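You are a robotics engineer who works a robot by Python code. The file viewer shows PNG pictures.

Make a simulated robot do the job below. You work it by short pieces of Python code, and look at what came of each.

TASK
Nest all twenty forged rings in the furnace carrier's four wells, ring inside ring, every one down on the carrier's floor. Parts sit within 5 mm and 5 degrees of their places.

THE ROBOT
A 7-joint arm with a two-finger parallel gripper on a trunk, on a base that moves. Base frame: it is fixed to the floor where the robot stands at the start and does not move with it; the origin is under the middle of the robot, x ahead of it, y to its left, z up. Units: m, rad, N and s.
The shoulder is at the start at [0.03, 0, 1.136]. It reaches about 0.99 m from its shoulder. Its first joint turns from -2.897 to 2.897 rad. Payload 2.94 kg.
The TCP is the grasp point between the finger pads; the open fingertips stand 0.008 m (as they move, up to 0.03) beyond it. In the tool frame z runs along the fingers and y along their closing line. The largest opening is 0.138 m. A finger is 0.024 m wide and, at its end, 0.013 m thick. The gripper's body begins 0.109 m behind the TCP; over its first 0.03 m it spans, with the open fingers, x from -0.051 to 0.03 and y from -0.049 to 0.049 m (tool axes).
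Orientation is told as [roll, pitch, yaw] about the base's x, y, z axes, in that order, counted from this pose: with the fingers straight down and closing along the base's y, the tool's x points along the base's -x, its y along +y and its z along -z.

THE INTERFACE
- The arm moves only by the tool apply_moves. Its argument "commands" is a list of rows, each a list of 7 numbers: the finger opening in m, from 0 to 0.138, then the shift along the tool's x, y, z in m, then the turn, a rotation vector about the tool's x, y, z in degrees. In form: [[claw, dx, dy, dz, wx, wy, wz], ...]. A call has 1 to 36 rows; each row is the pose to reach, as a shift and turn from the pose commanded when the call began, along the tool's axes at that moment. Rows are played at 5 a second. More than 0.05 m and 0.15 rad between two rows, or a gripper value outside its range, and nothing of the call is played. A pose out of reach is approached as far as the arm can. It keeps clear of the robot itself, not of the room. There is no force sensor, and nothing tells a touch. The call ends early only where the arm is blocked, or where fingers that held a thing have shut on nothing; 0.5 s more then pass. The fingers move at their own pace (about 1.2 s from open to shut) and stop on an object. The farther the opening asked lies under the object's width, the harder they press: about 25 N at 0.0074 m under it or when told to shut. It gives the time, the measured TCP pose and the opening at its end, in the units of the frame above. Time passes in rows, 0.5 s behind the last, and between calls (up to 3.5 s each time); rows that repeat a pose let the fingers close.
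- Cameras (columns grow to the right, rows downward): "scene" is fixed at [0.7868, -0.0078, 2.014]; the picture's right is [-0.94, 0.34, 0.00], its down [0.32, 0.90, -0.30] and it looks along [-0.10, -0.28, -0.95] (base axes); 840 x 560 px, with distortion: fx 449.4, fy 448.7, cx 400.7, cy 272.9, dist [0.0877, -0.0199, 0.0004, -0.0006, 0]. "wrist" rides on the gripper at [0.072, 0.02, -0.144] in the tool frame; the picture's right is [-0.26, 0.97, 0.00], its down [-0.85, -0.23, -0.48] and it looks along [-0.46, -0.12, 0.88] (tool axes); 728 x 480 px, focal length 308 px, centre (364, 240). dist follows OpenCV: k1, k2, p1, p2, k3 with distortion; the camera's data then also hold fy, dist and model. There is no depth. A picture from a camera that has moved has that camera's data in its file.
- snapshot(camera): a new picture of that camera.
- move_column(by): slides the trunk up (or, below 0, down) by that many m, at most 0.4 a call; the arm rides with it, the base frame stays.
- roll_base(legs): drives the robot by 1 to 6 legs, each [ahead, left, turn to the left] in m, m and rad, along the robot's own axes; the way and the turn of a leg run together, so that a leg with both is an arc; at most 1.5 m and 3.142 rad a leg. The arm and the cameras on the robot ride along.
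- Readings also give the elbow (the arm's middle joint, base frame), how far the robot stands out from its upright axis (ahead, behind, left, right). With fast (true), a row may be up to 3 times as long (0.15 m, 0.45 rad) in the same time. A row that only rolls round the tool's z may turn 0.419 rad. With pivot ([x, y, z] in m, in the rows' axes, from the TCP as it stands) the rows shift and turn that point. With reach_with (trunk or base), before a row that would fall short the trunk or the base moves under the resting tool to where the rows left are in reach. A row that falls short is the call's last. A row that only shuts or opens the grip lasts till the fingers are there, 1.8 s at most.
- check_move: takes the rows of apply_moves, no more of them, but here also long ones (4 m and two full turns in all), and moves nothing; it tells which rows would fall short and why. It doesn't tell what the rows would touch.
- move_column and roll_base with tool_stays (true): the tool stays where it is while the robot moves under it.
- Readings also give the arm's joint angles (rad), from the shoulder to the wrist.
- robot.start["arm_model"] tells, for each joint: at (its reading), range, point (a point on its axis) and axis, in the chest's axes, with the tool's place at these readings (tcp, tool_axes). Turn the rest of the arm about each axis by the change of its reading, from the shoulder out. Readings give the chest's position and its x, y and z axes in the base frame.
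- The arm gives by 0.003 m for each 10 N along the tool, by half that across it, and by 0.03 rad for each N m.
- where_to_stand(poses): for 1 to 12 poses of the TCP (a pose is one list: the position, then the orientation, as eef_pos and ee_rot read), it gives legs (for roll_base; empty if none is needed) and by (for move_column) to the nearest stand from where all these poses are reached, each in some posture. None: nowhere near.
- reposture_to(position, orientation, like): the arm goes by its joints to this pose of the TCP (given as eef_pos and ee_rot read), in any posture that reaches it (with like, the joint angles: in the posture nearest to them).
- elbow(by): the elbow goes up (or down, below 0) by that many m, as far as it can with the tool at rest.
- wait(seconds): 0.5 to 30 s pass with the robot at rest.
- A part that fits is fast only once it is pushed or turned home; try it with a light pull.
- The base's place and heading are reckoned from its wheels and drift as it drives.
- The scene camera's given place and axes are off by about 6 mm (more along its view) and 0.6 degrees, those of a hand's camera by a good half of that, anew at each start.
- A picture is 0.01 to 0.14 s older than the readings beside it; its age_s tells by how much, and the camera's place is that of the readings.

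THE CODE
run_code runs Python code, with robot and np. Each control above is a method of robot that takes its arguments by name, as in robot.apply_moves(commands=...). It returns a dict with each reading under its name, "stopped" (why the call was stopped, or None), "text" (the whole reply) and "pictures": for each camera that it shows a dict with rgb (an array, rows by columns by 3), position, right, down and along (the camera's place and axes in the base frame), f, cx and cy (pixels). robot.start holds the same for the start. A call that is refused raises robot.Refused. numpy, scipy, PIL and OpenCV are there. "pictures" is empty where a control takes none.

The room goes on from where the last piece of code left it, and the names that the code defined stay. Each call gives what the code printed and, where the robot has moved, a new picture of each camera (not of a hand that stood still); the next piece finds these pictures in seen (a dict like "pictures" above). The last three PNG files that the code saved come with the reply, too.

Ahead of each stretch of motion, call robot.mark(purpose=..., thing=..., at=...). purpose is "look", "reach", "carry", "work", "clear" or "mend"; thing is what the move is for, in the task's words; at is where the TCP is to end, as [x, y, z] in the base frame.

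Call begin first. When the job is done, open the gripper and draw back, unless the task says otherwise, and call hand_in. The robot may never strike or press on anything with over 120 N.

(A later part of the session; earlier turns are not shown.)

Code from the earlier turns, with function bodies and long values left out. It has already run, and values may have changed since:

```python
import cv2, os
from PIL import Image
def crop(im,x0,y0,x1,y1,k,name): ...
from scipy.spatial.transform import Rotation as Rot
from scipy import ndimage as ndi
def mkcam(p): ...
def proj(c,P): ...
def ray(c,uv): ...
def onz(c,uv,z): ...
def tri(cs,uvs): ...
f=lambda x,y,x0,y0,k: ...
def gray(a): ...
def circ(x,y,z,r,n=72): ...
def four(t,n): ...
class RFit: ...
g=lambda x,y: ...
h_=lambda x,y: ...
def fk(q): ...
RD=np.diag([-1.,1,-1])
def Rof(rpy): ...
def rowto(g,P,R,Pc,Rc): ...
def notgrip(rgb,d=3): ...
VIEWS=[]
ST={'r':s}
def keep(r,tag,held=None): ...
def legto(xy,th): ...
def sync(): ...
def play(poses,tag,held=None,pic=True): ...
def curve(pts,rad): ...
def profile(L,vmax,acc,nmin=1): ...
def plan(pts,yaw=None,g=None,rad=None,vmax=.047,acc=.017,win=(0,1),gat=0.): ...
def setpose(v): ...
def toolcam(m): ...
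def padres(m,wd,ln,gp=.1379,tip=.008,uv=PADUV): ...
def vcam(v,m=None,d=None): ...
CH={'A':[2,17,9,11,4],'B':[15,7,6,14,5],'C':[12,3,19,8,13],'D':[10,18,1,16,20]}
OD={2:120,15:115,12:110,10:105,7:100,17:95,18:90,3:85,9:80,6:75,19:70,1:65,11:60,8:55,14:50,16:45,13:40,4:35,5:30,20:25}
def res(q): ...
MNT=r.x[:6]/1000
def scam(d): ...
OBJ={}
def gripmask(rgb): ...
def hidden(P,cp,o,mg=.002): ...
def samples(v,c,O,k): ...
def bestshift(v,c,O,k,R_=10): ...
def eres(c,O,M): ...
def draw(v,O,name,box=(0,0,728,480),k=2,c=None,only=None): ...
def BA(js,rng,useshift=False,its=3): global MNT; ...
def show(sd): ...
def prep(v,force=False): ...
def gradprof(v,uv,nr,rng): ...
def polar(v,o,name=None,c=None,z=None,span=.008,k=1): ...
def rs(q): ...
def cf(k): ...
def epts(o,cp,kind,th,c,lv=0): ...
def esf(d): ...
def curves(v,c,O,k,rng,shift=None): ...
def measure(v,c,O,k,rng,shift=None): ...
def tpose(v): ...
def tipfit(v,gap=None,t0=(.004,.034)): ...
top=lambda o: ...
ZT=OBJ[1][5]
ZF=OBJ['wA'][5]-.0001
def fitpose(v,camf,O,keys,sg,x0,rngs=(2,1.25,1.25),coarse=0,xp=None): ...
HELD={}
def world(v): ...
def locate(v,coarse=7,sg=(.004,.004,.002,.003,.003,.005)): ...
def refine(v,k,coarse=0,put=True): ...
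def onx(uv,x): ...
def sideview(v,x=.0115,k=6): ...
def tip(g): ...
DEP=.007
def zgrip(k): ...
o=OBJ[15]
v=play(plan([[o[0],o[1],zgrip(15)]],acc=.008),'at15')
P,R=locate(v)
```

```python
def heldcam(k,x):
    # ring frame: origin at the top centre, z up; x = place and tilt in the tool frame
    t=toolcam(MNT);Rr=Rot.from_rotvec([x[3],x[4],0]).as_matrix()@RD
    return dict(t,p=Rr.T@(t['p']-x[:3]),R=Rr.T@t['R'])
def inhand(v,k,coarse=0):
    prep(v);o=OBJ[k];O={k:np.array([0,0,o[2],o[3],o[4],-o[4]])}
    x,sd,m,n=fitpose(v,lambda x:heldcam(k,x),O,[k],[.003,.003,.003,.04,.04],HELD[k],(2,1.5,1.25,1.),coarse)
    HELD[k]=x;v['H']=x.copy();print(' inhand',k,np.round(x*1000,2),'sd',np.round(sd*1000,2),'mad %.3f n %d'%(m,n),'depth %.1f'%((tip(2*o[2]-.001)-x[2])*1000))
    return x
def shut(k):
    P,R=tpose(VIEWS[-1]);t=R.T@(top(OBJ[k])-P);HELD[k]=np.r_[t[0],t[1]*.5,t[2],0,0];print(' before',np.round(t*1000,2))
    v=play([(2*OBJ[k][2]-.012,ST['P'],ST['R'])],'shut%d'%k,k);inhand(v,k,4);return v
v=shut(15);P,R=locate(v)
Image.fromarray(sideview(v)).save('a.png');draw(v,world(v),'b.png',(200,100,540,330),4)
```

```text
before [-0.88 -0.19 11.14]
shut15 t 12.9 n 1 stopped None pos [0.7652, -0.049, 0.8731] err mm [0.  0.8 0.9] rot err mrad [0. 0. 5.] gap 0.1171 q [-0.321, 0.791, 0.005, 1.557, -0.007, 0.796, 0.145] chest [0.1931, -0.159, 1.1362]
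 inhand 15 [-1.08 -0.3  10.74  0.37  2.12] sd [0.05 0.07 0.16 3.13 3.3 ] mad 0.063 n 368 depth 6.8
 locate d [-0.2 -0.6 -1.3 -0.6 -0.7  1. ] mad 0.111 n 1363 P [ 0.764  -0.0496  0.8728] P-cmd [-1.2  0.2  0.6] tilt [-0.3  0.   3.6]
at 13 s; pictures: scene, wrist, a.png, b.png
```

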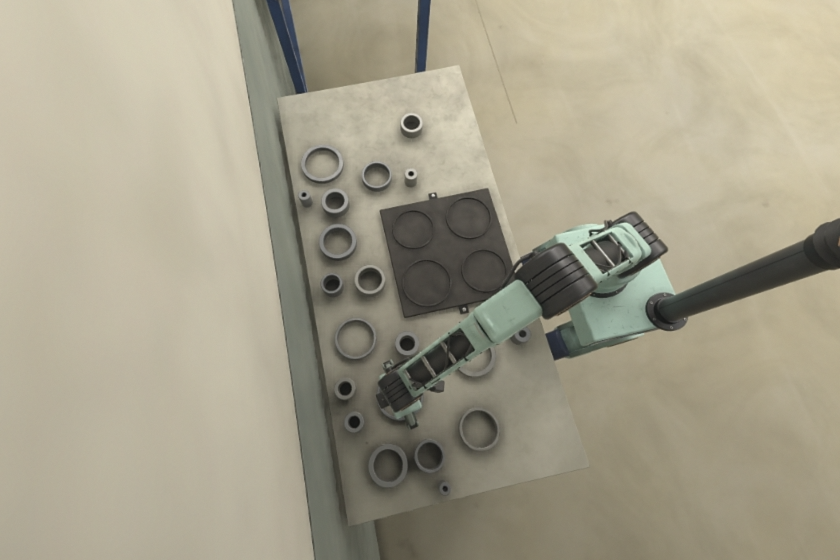

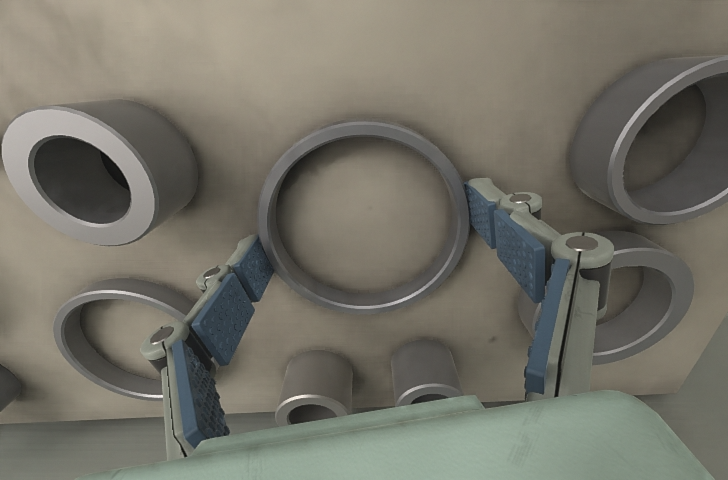

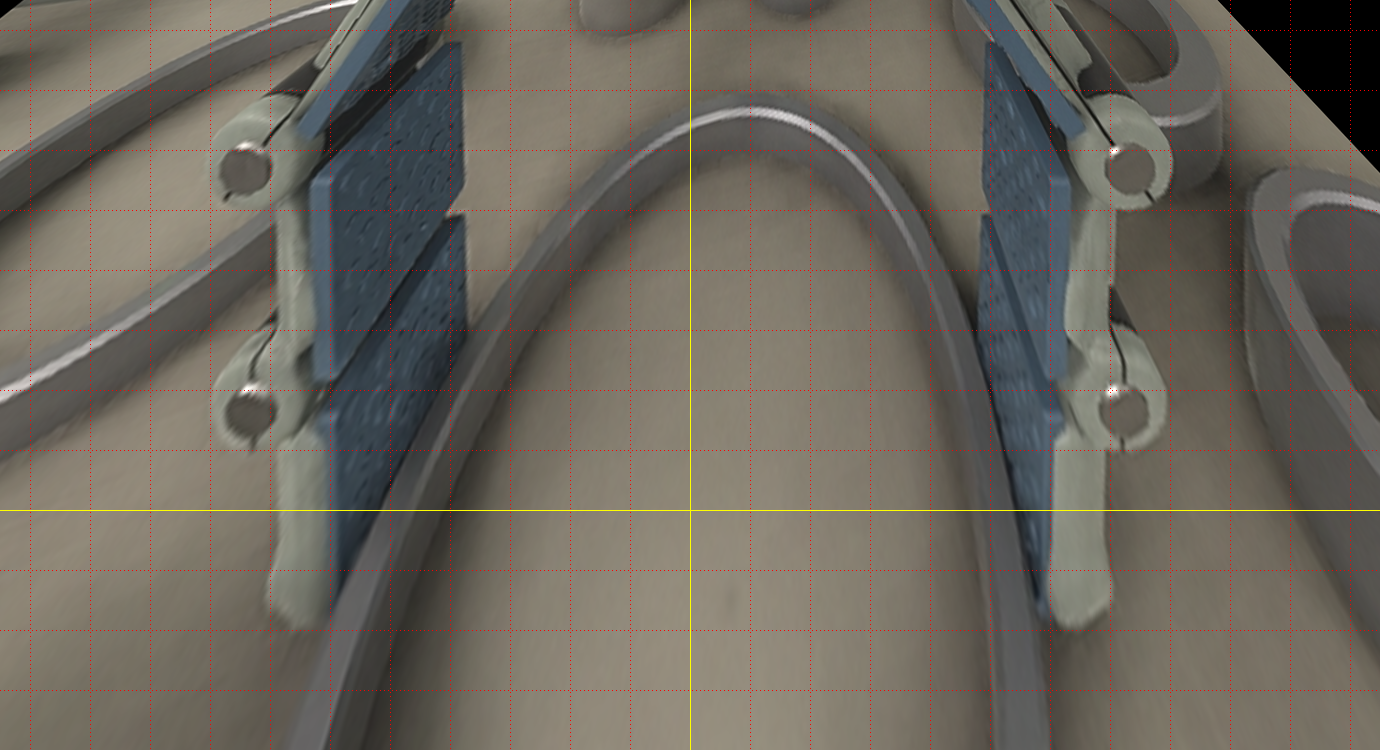

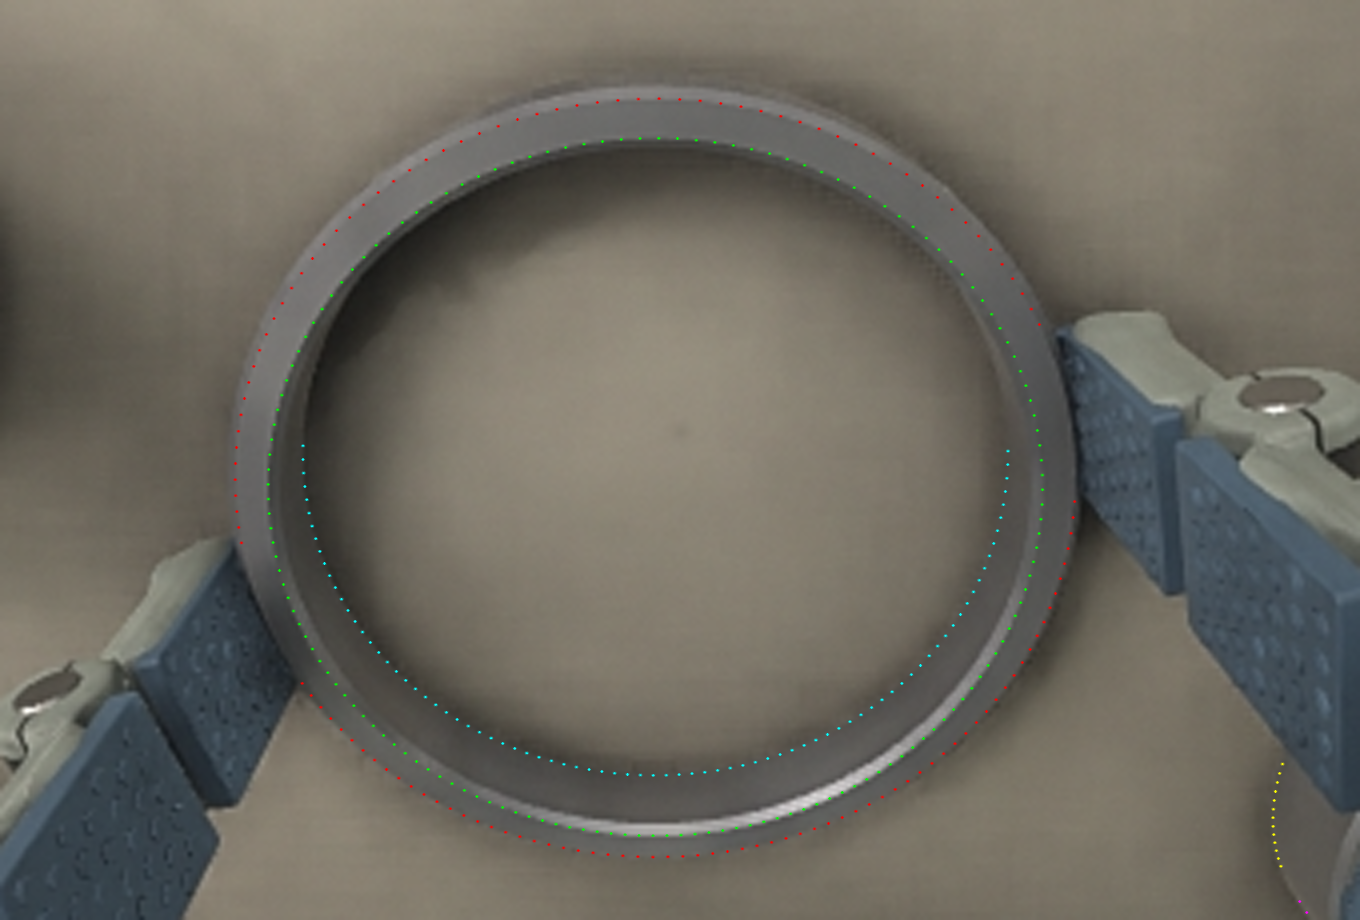

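```python
def fingerpts(g):
    t=tip(g);L=[]
    for sy in(-1,1):
        for x in(-.012,0,.012):
            for y,z in[(0,0),(.006,0),(.013,0),(.013,-.015),(.021,-.028),(.021,-.04),(.024,-.075)]: L.append([x,sy*(g/2+y),t+z])
    return np.array(L)
def sdist(Pn,o):
    r=np.linalg.norm(Pn[:,:2]-o[:2],axis=1);dr=np.maximum(r-o[2],o[3]-r);dz=Pn[:,2]-o[4]-o[5]
    return (np.hypot(np.maximum(dr,0),np.maximum(dz,0))+np.minimum(np.maximum(dr,dz),0)).min()
def clearance(poses,held=None,skip=()):
    best=(1,None);prev=(ST['g'],ST['P'],ST['R'])
    for n,ps in enumerate(poses):
        for a in(.25,.5,.75,1):
            P=prev[1]*(1-a)+ps[1]*a;R=ps[2] if a>.4 else prev[2];T=fingerpts(2*OBJ[held][2] if held else ps[0])
            if held: o=OBJ[held];T=np.r_[T,circ(*HELD[held][:2],HELD[held][2]+o[4],o[2],36)]
            Pn=P+T@R.T
            for k,o in OBJ.items():
                if k!=held and k not in skip and np.linalg.norm(o[:2]-P[:2])<.2:
                    d=sdist(Pn,o)
                    if d<best[0]:best=(round(float(d),4),k,n)
        prev=ps
    return best
def chain(k): return next(n for n,c in CH.items() if k in c)
def outer(k): n=chain(k);L=['w'+n]+CH[n];return L[L.index(k)-1]
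def name(k): return 'forged ring, %d mm'%(OD[k]+2)
def tcp_for(k,xy,zb,R):
    x=HELD[k];b=x[:3]+np.array([0,0,OBJ[k][4]])
    return np.r_[xy,zb]-R@b
def carry(k,yaw=None,zb=.915,hov=.008,dry=False):
    ST['P']=tpose(VIEWS[-1])[0];yaw=ST['yaw'] if yaw is None else yaw;t=OBJ[outer(k)];R=Rof([0,0,yaw])
    E=tcp_for(k,t[:2],t[4]+t[5]+hov,R);zc=max(zb+OBJ[k][4]+HELD[k][2],E[2]+.015)
    ps=plan([[*ST['P'][:2],zc],[*E[:2],zc],E],yaw=yaw,rad=[(.03,.05),(.07,.03)],acc=.012,win=(.15,.85))
    cl=clearance(ps,k);print('clear',cl,len(ps))
    if dry: return
    assert cl[0]>.005
    robot.mark(purpose='carry',thing=name(k),at=[float(a) for a in tcp_for(k,t[:2],ZF,R)])
    v=play(ps,'over%d'%k,k);return look(v,k)
def look(v,k,coarse=7):
    inhand(v,k,4);P,R=locate(v,coarse);xy=refine(v,outer(k),put=False);x=HELD[k];o=OBJ[k]
    ax=R@Rot.from_rotvec([x[3],x[4],0]).as_matrix()[:,2];T=P+R@x[:3];B=T+ax*o[4];t=OBJ[outer(k)]
    print(' top off',np.round((T[:2]-xy)*1000,2),'bottom off',np.round((B[:2]-xy)*1000,2),'above rim %.1f floor %.1f'%((B[2]-t[4]-t[5])*1000,(B[2]-ZF)*1000),'tilt',np.round(ax[:2]*1000,1))
    v.update(T=T,B=B,xy=xy);m=int(t[2]*2000+25);draw(v,world(v),'a.png',(364-m,215-m,364+m,215+m),max(3,min(8,500//m)));return v
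v=carry(15)
```

```text
clear (0.008, 'wB', 16) 17
over15 t 16.7 n 17 stopped None pos [0.418, -0.4376, 0.8963] err mm [ 1.   0.  -2.1] rot err mrad [-1.  -0.1  5. ] gap 0.1171 q [0.654, 0.335, -0.197, 2.344, 0.141, 0.471, -1.152] chest [0.1932, -0.1593, 1.1362]
 inhand 15 [-1.09 -0.29 10.78  1.16  3.21] sd [0.05 0.07 0.15 2.89 3.05] mad 0.097 n 367 depth 6.7
 locate d [-0.9  0.5  0.6  0.7  6.9 -5.6] mad 0.200 n 851 P [ 0.416  -0.4372  0.8984] P-cmd [-1.   0.4  0. ] tilt [ 0.7  6.1 -2.8]
 refine wB [-0.22  0.87] sd [0.07 0.15] mad 0.106 n 106
 top off [-0.79 -0.49] bottom off [-0.93 -0.5 ] above rim 8.0 floor 15.0 tilt [-9.2 -0.6]
at 17 s; pictures: scene, wrist, a.png
```

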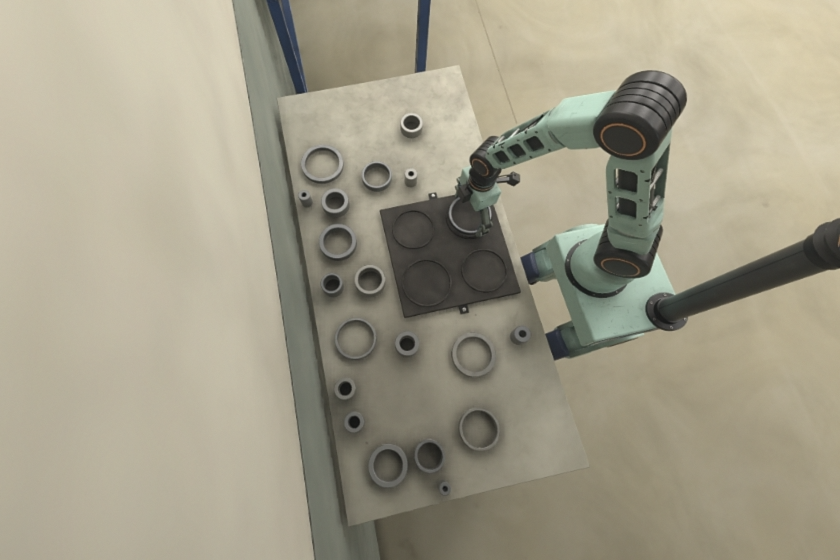

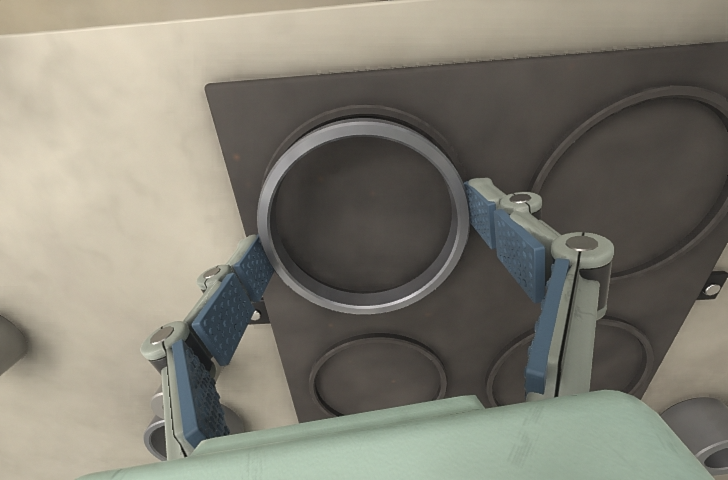

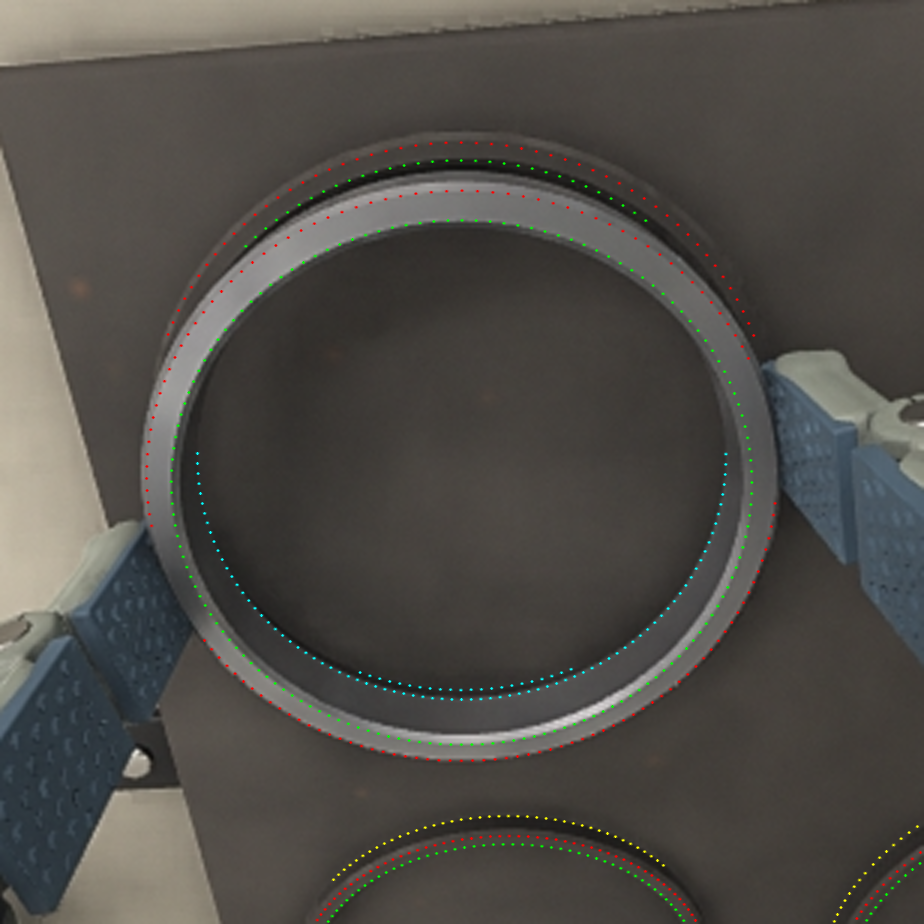

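```python
def score(v,c,O,keys):
    a=[(C[:,len(ds)//2]-C.mean(1)) for k in keys for _,_,_,_,_,_,ds,C in curves(v,c,O,k,1.)]
    return float(np.concatenate(a).mean())
def gridxy(v,O,keys,R_=.005,st=.0005,nb=3):
    c=vcam(v);Ps=[];Ns=[]
    for k in keys:
        for kind,th,uv,nr,wt in samples(v,c,O,k):
            Ps.append(epts(O[k],c['p'],kind,th,cf(k),.6)[0]);Ns.append(nr)
    Pn=np.concatenate(Ps);nr=np.concatenate(Ns)
    if 'gx' not in v: v['gy'],v['gx']=np.gradient(cv2.GaussianBlur(v['G'],(0,0),.8))
    a=np.arange(-R_,R_+1e-6,st);S=np.zeros((len(a),len(a)))
    for i,dx in enumerate(a):
        for j,dy in enumerate(a):
            u=proj(c,Pn-[dx,dy,0]);gx,gy=[ndi.map_coordinates(v[n],[u[:,1],u[:,0]],order=1,mode='nearest') for n in('gx','gy')]
            S[i,j]=(np.minimum(np.abs(gx*nr[:,0]+gy*nr[:,1]),.06)-np.minimum(np.abs(gx*nr[:,1]-gy*nr[:,0]),.06)).mean()
    I=np.argwhere(S==ndi.maximum_filter(S,3));I=sorted(I,key=lambda t:-S[t[0],t[1]])[:nb]
    return [np.array([a[i],a[j],0,0,0,0]) for i,j in I]
ST['dm']=np.zeros(6)
def locate(v,coarse=7,sg=(.003,.003,.0015,.002,.002,.003),R_=.005):
    prep(v);d0=ST['dm'].copy();v['d']=d0.copy();O=world(v);P=tpose(v)[0]
    keys=[k for k in O if k!=v['held'] and np.linalg.norm(O[k][:2]-P[:2])<.32];res=[]
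    for e in gridxy(v,O,keys,R_,nb=2)+[np.zeros(6)]:
        x,sd,m,n=fitpose(v,lambda d:vcam(v,None,d),O,keys,sg,d0+e,(2.5,2,1.5,1.25),0,d0);res.append((score(v,vcam(v,None,x),O,keys),x))
    res.sort(key=lambda t:t[0]);v['d']=res[0][1];O=world(v)
    x,sd,m,n=fitpose(v,lambda d:vcam(v,None,d),O,keys,sg,v['d'],(1.25,1.,1.),0,d0)
    v['d']=x;P,R=tpose(v);v['O']={k:o.copy() for k,o in world(v).items()}
    print(' locate d',np.round(x*1000,1),'sd',np.round(sd[:3]*1000,2),'mad %.3f n %d'%(m,n),'sc',[round(t[0],2) for t in res],'P-cmd',np.round((P-v['Pc'])*1000,1),'tilt',np.round(Rot.from_matrix(R@v['Rc'].T).as_rotvec()*1000,1))
    return P,R
look(v,15);draw(v,world(v),'b.png')
print((v['Ps']-v['Pc'])*1000)
```

```text
inhand 15 [-1.09 -0.29 10.78  1.18  3.21] sd [0.05 0.07 0.15 2.89 3.05] mad 0.097 n 367 depth 6.7
 locate d [-0.7 -0.6 -0.6 -0.6  1.1  1. ] sd [0.05 0.08 0.12] mad 0.066 n 837 sc [-0.66, -0.66, -0.02] P-cmd [-0.8 -0.7 -1.2] tilt [-0.6  0.2  3.8]
 refine wB [0.06 0.03] sd [0.07 0.11] mad 0.035 n 104
 top off [-0.84 -0.73] bottom off [-0.89 -0.76] above rim 6.8 floor 13.8 tilt [-3.3 -1.9]
[-0.0742 -0.126  -0.5866]
at 17 s; pictures: a.png, b.png
```

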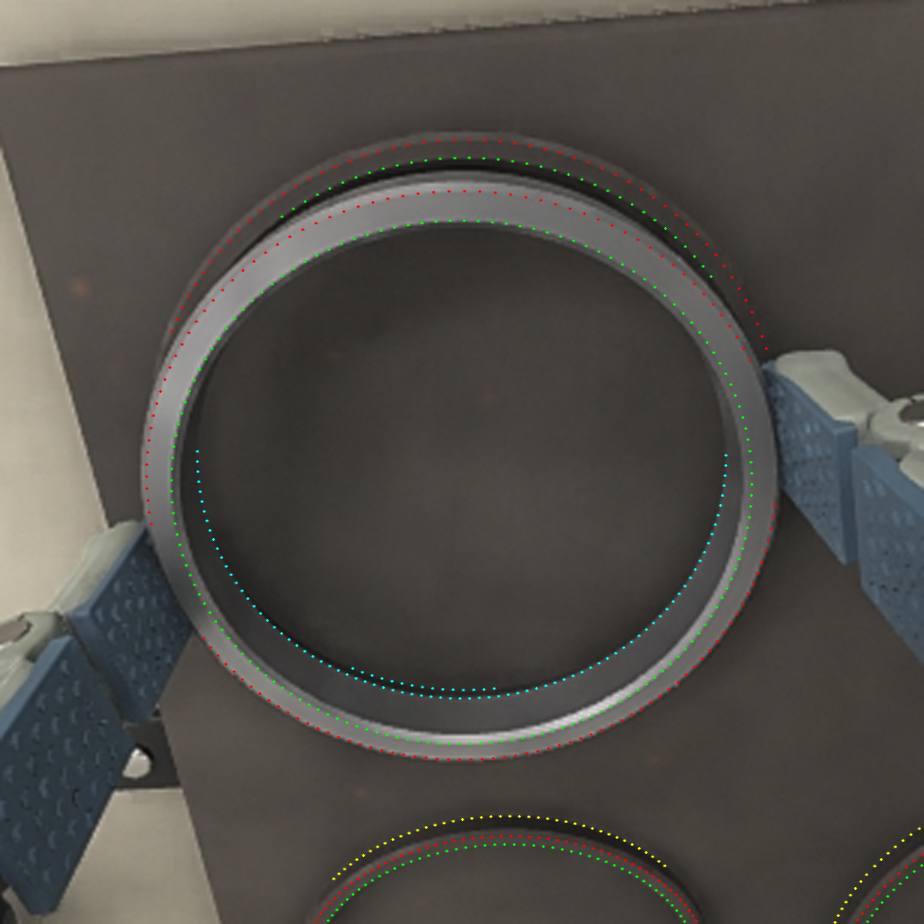

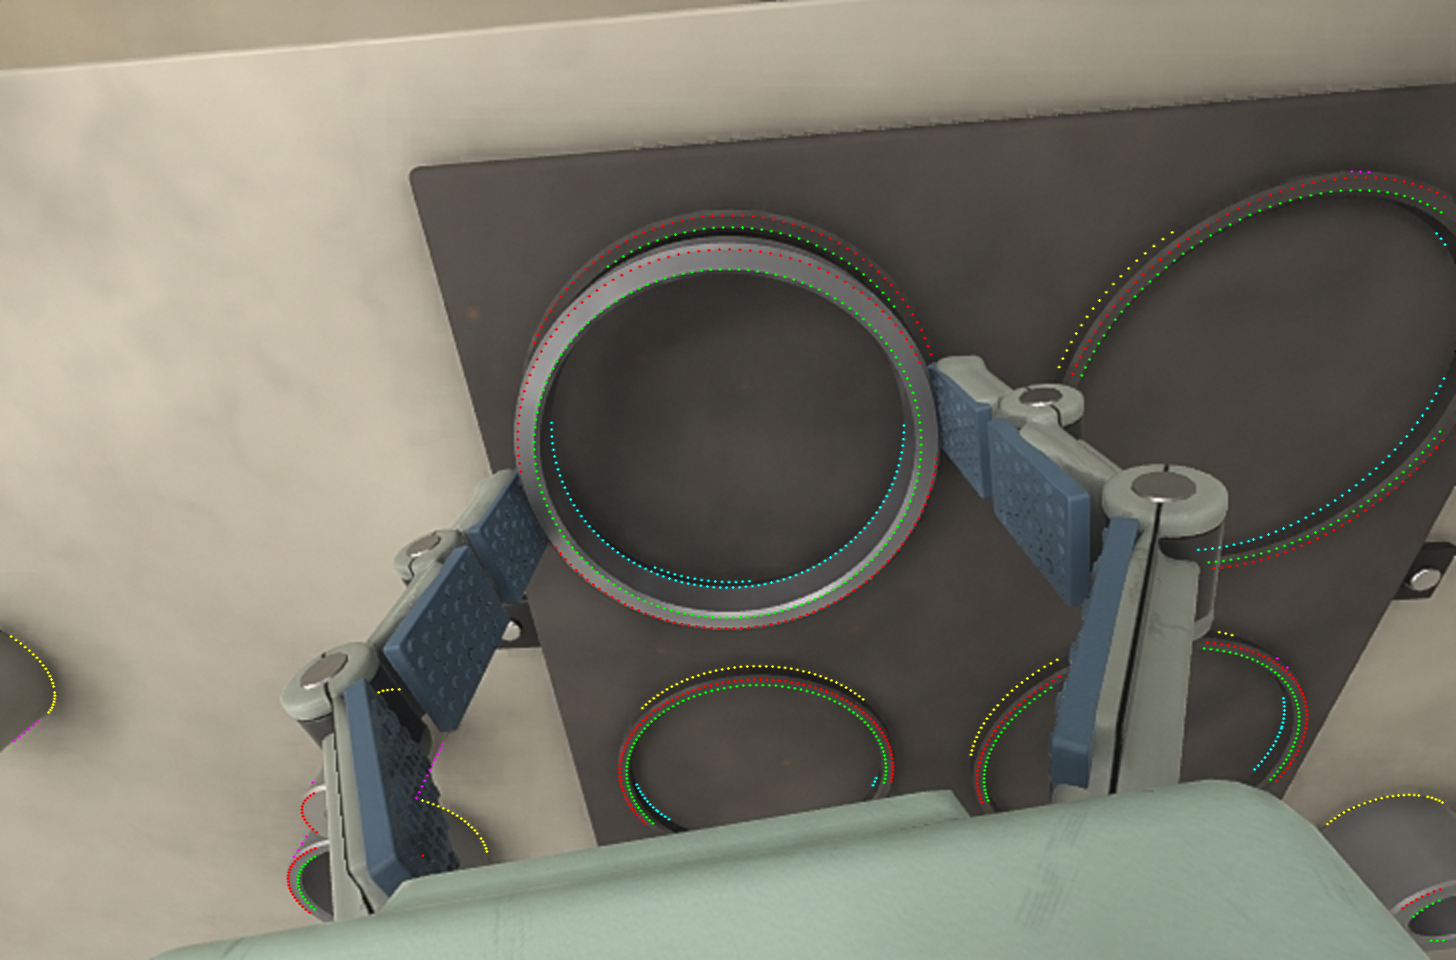

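```python
def resnap():
    o=VIEWS[-1];v=keep(ST['r'],o['tag']+'b',o['held']);v['Pc']=o['Pc'];v['Rc']=o['Rc'];return v
v=look(resnap(),15)
def lower(k,to=0.,step=.005):
    v=VIEWS[-1];P=tpose(v)[0];ST['P']=P.copy();t=OBJ[outer(k)]
    dxy=v['xy']-v['B'][:2];above=v['B'][2]-t[4]-t[5];H=v['B'][2]-ZF-to
    zs=[max(above-.004,above*.3),above-.0005,above+.003];zs=[z for z in zs if 0<z<H-.0015]
    z0=zs[-1] if zs else 0
    zs+=list(z0+(H-z0)*profile(H-z0,.012,step))
    v=play([(ST['g'],P+[*dxy,-z],ST['R']) for z in zs],'down%d'%k,k);return look(v,k)
v=lower(15)
```

```text
inhand 15 [-1.09 -0.29 10.78  1.25  3.31] sd [0.05 0.07 0.15 2.89 3.04] mad 0.098 n 367 depth 6.7
 locate d [-0.7 -0.6 -0.6 -0.6  1.1  1. ] sd [0.05 0.08 0.12] mad 0.068 n 836 sc [-0.67, -0.67, 0.01] P-cmd [-0.8 -0.7 -1.2] tilt [-0.6  0.2  3.8]
 refine wB [0.06 0.03] sd [0.07 0.11] mad 0.037 n 105
 top off [-0.84 -0.73] bottom off [-0.89 -0.76] above rim 6.8 floor 13.8 tilt [-3.4 -2. ]
down15 t 17.8 n 5 stopped None pos [0.4214, -0.4378, 0.8879] err mm [ 4.3 -0.2  4.5] rot err mrad [-8.9 -1.6  4. ] gap 0.1171 q [0.654, 0.363, -0.188, 2.347, 0.15, 0.433, -1.15] chest [0.1927, -0.1585, 1.1364]
 inhand 15 [ -0.78  -0.27  10.75   2.4  -39.06] sd [0.06 0.07 0.15 3.17 3.29] mad 0.072 n 364 depth 6.8
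 locate d [-1.6 -0.8 -0.1 -2.1 -0.3  1.9] sd [0.04 0.06 0.11] mad 0.082 n 799 sc [-0.78, -0.78, -0.05] P-cmd [ 1.3 -0.1  3.8] tilt [-8.1 -1.6  3.5]
 refine wB [ 0.04 -0.01] sd [0.05 0.08] mad 0.073 n 112
 top off [ 1.08 -0.11] bottom off [ 1.69 -0.23] above rim -3.1 floor 3.9 tilt [40.8 -8. ]
at 18 s; pictures: scene, wrist, a.png
```

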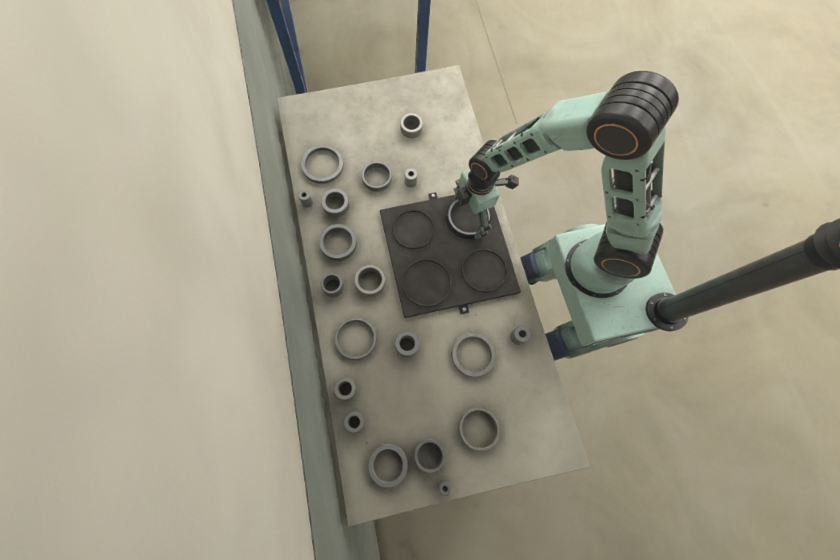

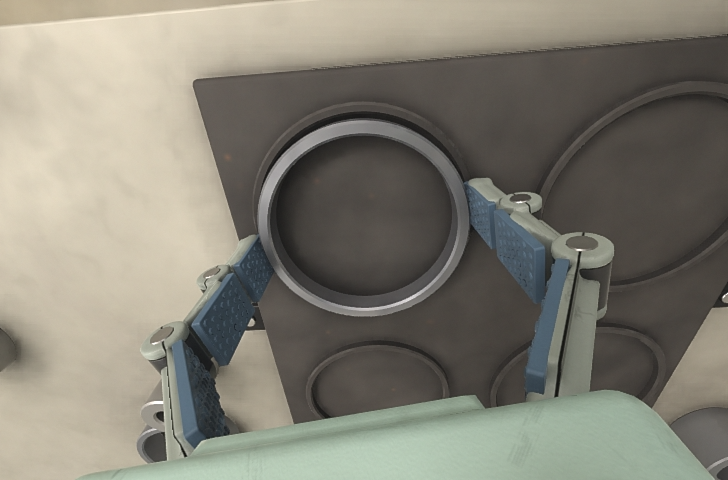

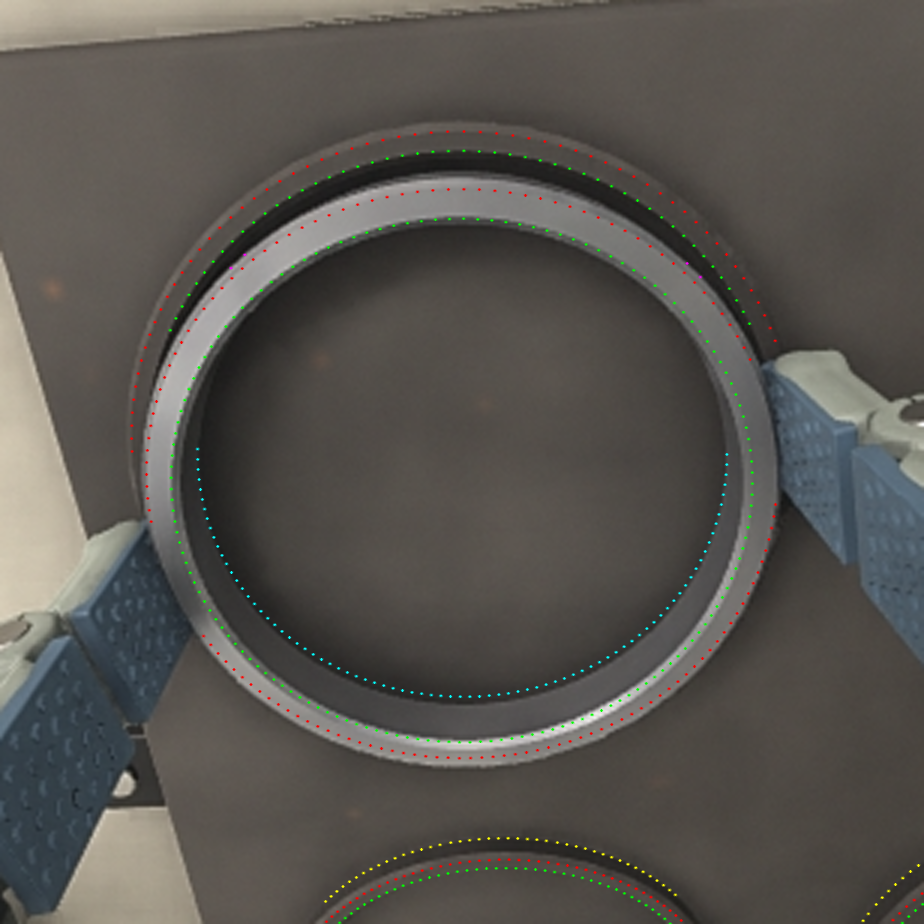

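```python
robot.mark(purpose='mend',thing=name(15),at=[float(a) for a in ST['P']])
P=ST['P'].copy()
v=play([(ST['g'],P+d,ST['R']) for d in ([-.0008,0,.003],[-.0015,.0002,.003],[-.0015,.0002,.0015])],'ease15',15);v=look(v,15)
```

```text
ease15 t 18.6 n 3 stopped None pos [0.4196, -0.4382, 0.8872] err mm [ 4.  -0.8  2.3] rot err mrad [-6.  -0.4  4. ] gap 0.1171 q [0.66, 0.363, -0.187, 2.347, 0.15, 0.44, -1.155] chest [0.1929, -0.1589, 1.1362]
 inhand 15 [ -0.77  -0.27  10.79   3.01 -40.48] sd [0.06 0.07 0.15 3.19 3.34] mad 0.078 n 363 depth 6.7
 locate d [-0.6  0.1 -1.1  2.3 -0.9  2.7] sd [0.05 0.07 0.11] mad 0.084 n 785 sc [-0.72, -0.72, -0.04] P-cmd [ 1.4 -0.8  2.4] tilt [-2.8 -0.1  4.6]
 refine wB [0.04 0.  ] sd [0.06 0.09] mad 0.058 n 101
 top off [-0.36 -0.61] bottom off [ 0.25 -0.66] above rim -3.1 floor 3.9 tilt [40.7 -3.1]
at 19 s; pictures: scene, wrist, a.png
```

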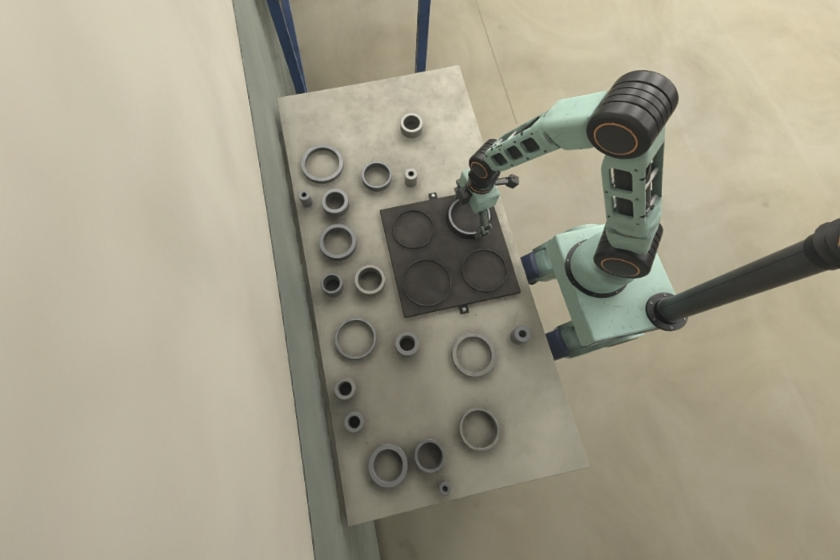

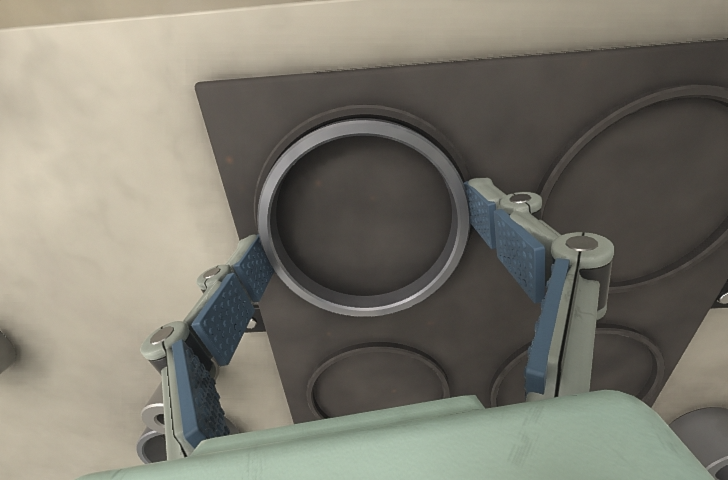

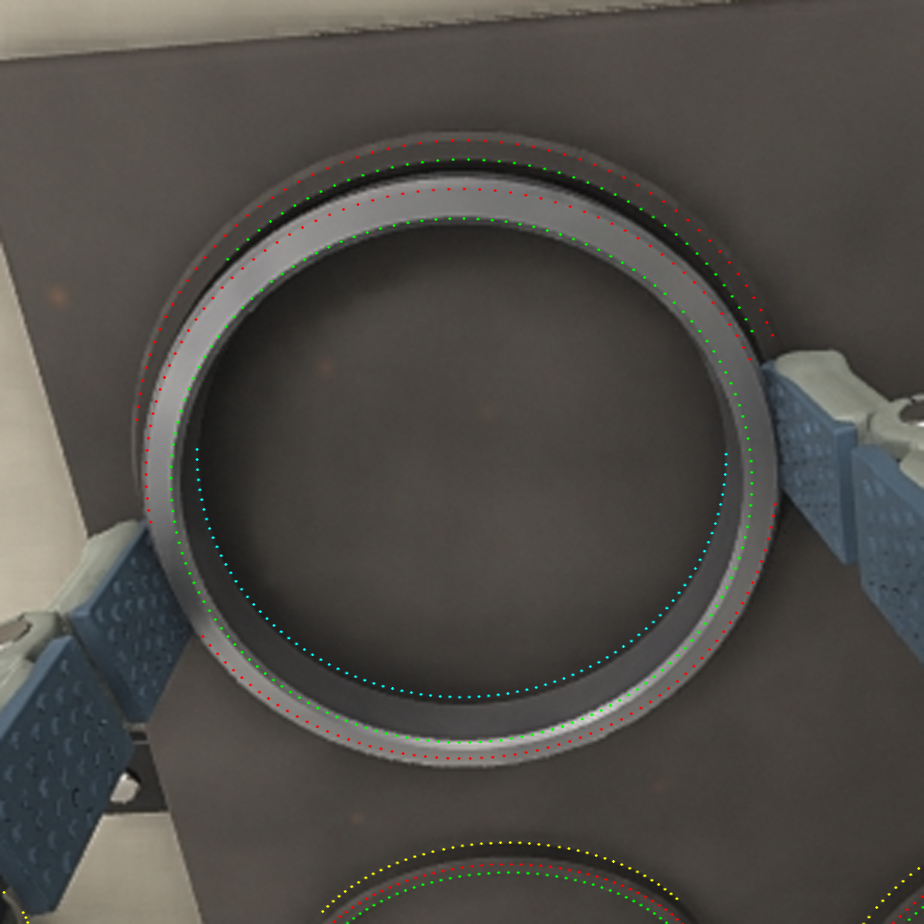

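```python
def inhand(v,k,coarse=0):
    prep(v);o=OBJ[k];O={k:np.array([0,0,o[2],o[3],o[4],-o[4]])};res=[];sg=[.003,.003,.003,.06,.1];cf_=lambda x:heldcam(k,x)
    for e,co in [([0,0,0,0,0],0),([0,0,0,0,0],5),([0,0,0,0,.035],3),([0,0,0,0,-.035],3),([0,0,0,0,.08],3),([0,0,0,0,-.08],3),([0,0,-.002,0,0],4)]:
        x,sd,m,n=fitpose(v,cf_,O,[k],sg,HELD[k]+e,(2.5,2,1.5,1.25),co,HELD[k]);res.append((score(v,cf_(x),O,[k]),x))
    res.sort(key=lambda t:t[0])
    x,sd,m,n=fitpose(v,cf_,O,[k],sg,res[0][1],(1.25,1,1),0,HELD[k])
    HELD[k]=x;v['H']=x.copy();print(' inhand',k,np.round(x*1000,2),'sd',np.round(sd*1000,2),'mad %.3f n %d'%(m,n),'sc',round(res[0][0],2),'depth %.1f'%((tip(2*o[2]-.001)-x[2])*1000))
    return x
for v in VIEWS[-2:]: look(v,15)
Image.fromarray(sideview(v)).save('b.png')
crop(robot.snapshot(camera='scene')['pictures']['scene']['rgb'],435,180,505,250,12,'c.png')
```

```text
inhand 15 [ -0.78  -0.27  10.76   2.46 -39.42] sd [0.06 0.07 0.15 3.19 3.31] mad 0.074 n 364 sc -1.11 depth 6.7
 locate d [-1.6 -0.8 -0.1 -2.1 -0.3  1.9] sd [0.04 0.06 0.11] mad 0.082 n 799 sc [-0.78, -0.78, -0.05] P-cmd [ 1.3 -0.1  3.8] tilt [-8.1 -1.6  3.5]
 refine wB [ 0.04 -0.01] sd [0.05 0.08] mad 0.073 n 112
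 top off [ 1.08 -0.11] bottom off [ 1.69 -0.23] above rim -3.1 floor 3.9 tilt [41.1 -8.1]
 inhand 15 [ -0.77  -0.27  10.79   3.01 -40.49] sd [0.06 0.07 0.15 3.2  3.36] mad 0.079 n 363 sc -1.11 depth 6.7
 locate d [-0.6  0.1 -1.1  2.3 -0.9  2.7] sd [0.05 0.07 0.11] mad 0.084 n 785 sc [-0.72, -0.72, -0.04] P-cmd [ 1.4 -0.8  2.4] tilt [-2.8 -0.1  4.6]
 refine wB [0.04 0.  ] sd [0.06 0.09] mad 0.058 n 101
 top off [-0.36 -0.61] bottom off [ 0.25 -0.66] above rim -3.1 floor 3.9 tilt [40.7 -3.1]
at 19 s; pictures: a.png, b.png, c.png
```

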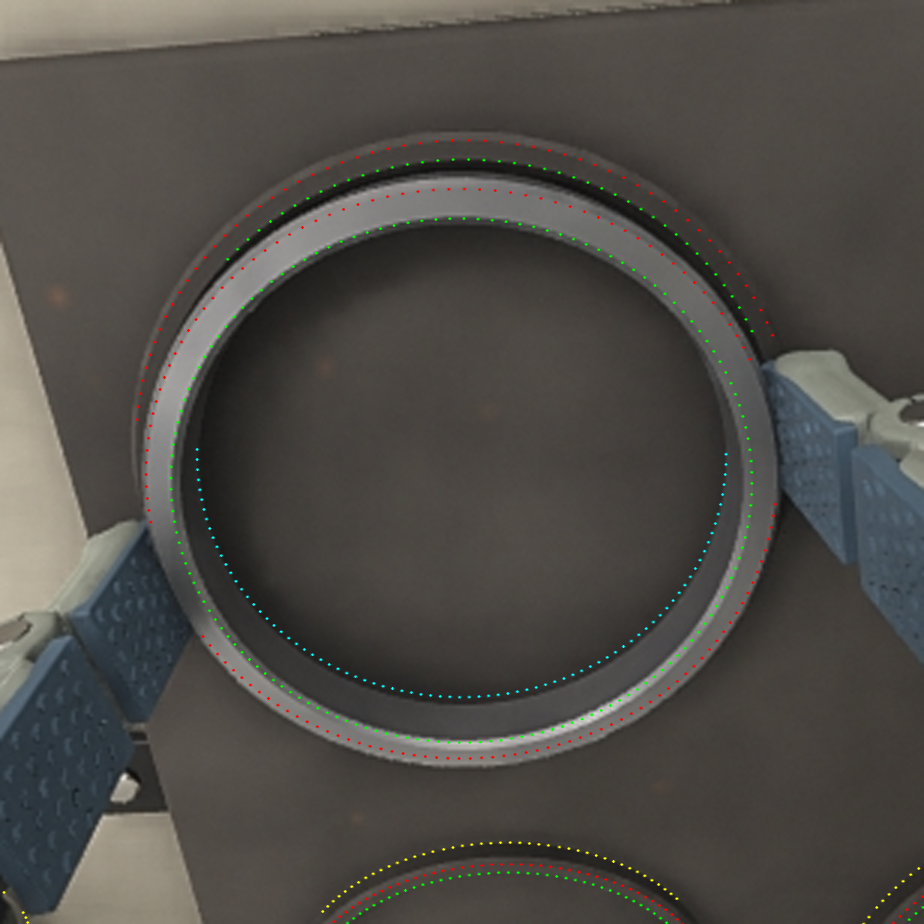

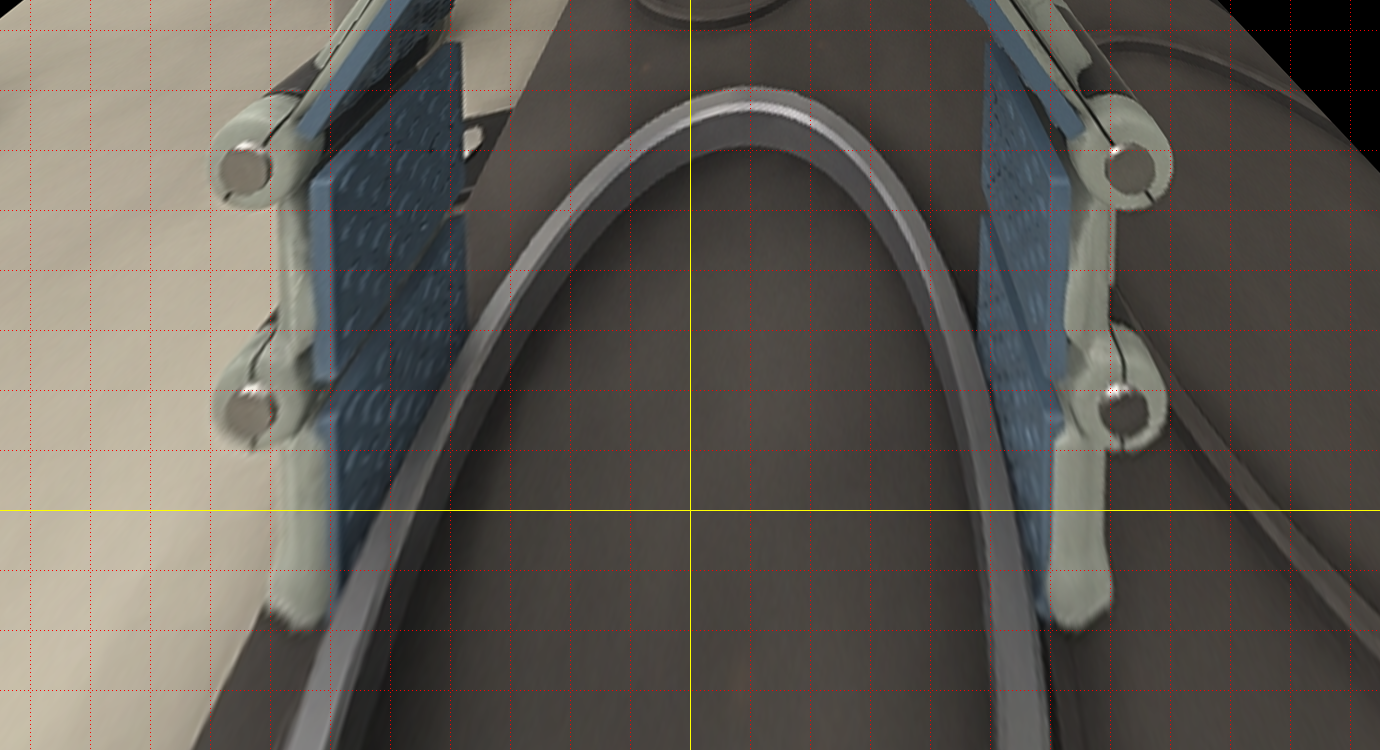

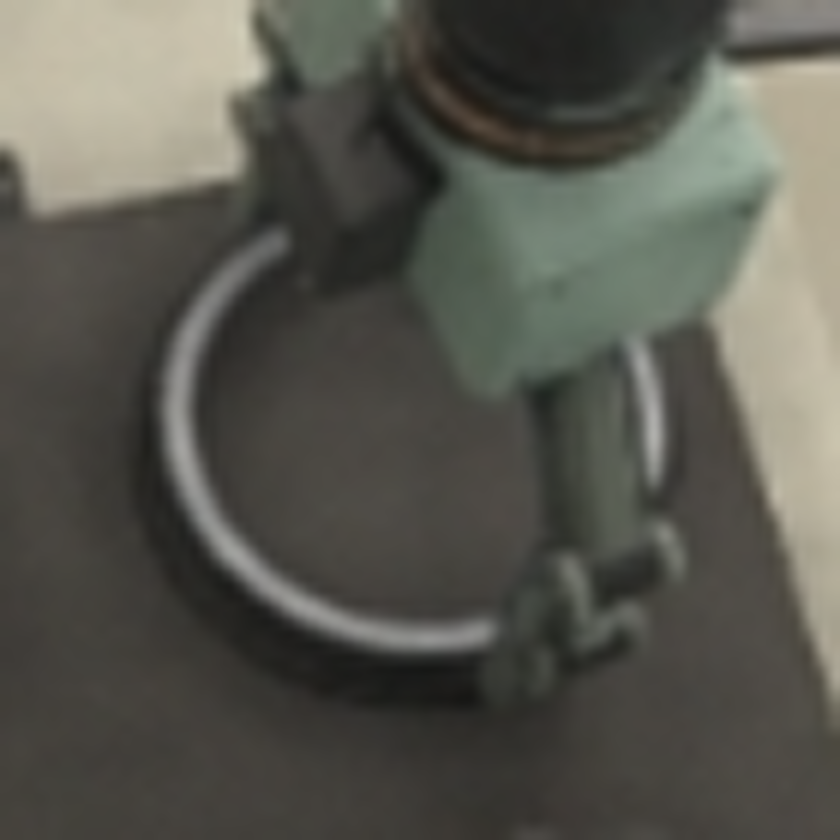

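```python
P=ST['P'].copy()
v=play([(ST['g'],P+d,ST['R']) for d in ([-.0005,.0005,-.0007],[-.0006,.0006,-.0017])],'seat15',15);v=look(v,15)
```

```text
seat15 t 19.3 n 2 stopped None pos [0.4189, -0.4375, 0.8866] err mm [ 3.9 -0.7  3.4] rot err mrad [-1.  -0.1  3. ] gap 0.1171 q [0.667, 0.368, -0.183, 2.346, 0.155, 0.438, -1.164] chest [0.1931, -0.159, 1.1362]
 inhand 15 [-1.   -0.28 10.74  1.92 -8.67] sd [0.06 0.07 0.15 3.02 3.16] mad 0.089 n 363 sc -1.07 depth 6.8
 locate d [-0.7 -0.6 -1.4 -0.1  1.4  2.8] sd [0.04 0.07 0.11] mad 0.078 n 773 sc [-0.71, -0.71, 0.01] P-cmd [ 1.3 -0.9  2.1] tilt [1.1 0.3 4.9]
 refine wB [0.04 0.01] sd [0.05 0.08] mad 0.052 n 101
 top off [-0.79 -0.07] bottom off [-0.67 -0.08] above rim -5.1 floor 1.9 tilt [ 8.5 -0.3]
at 19 s; pictures: scene, wrist, a.png
```

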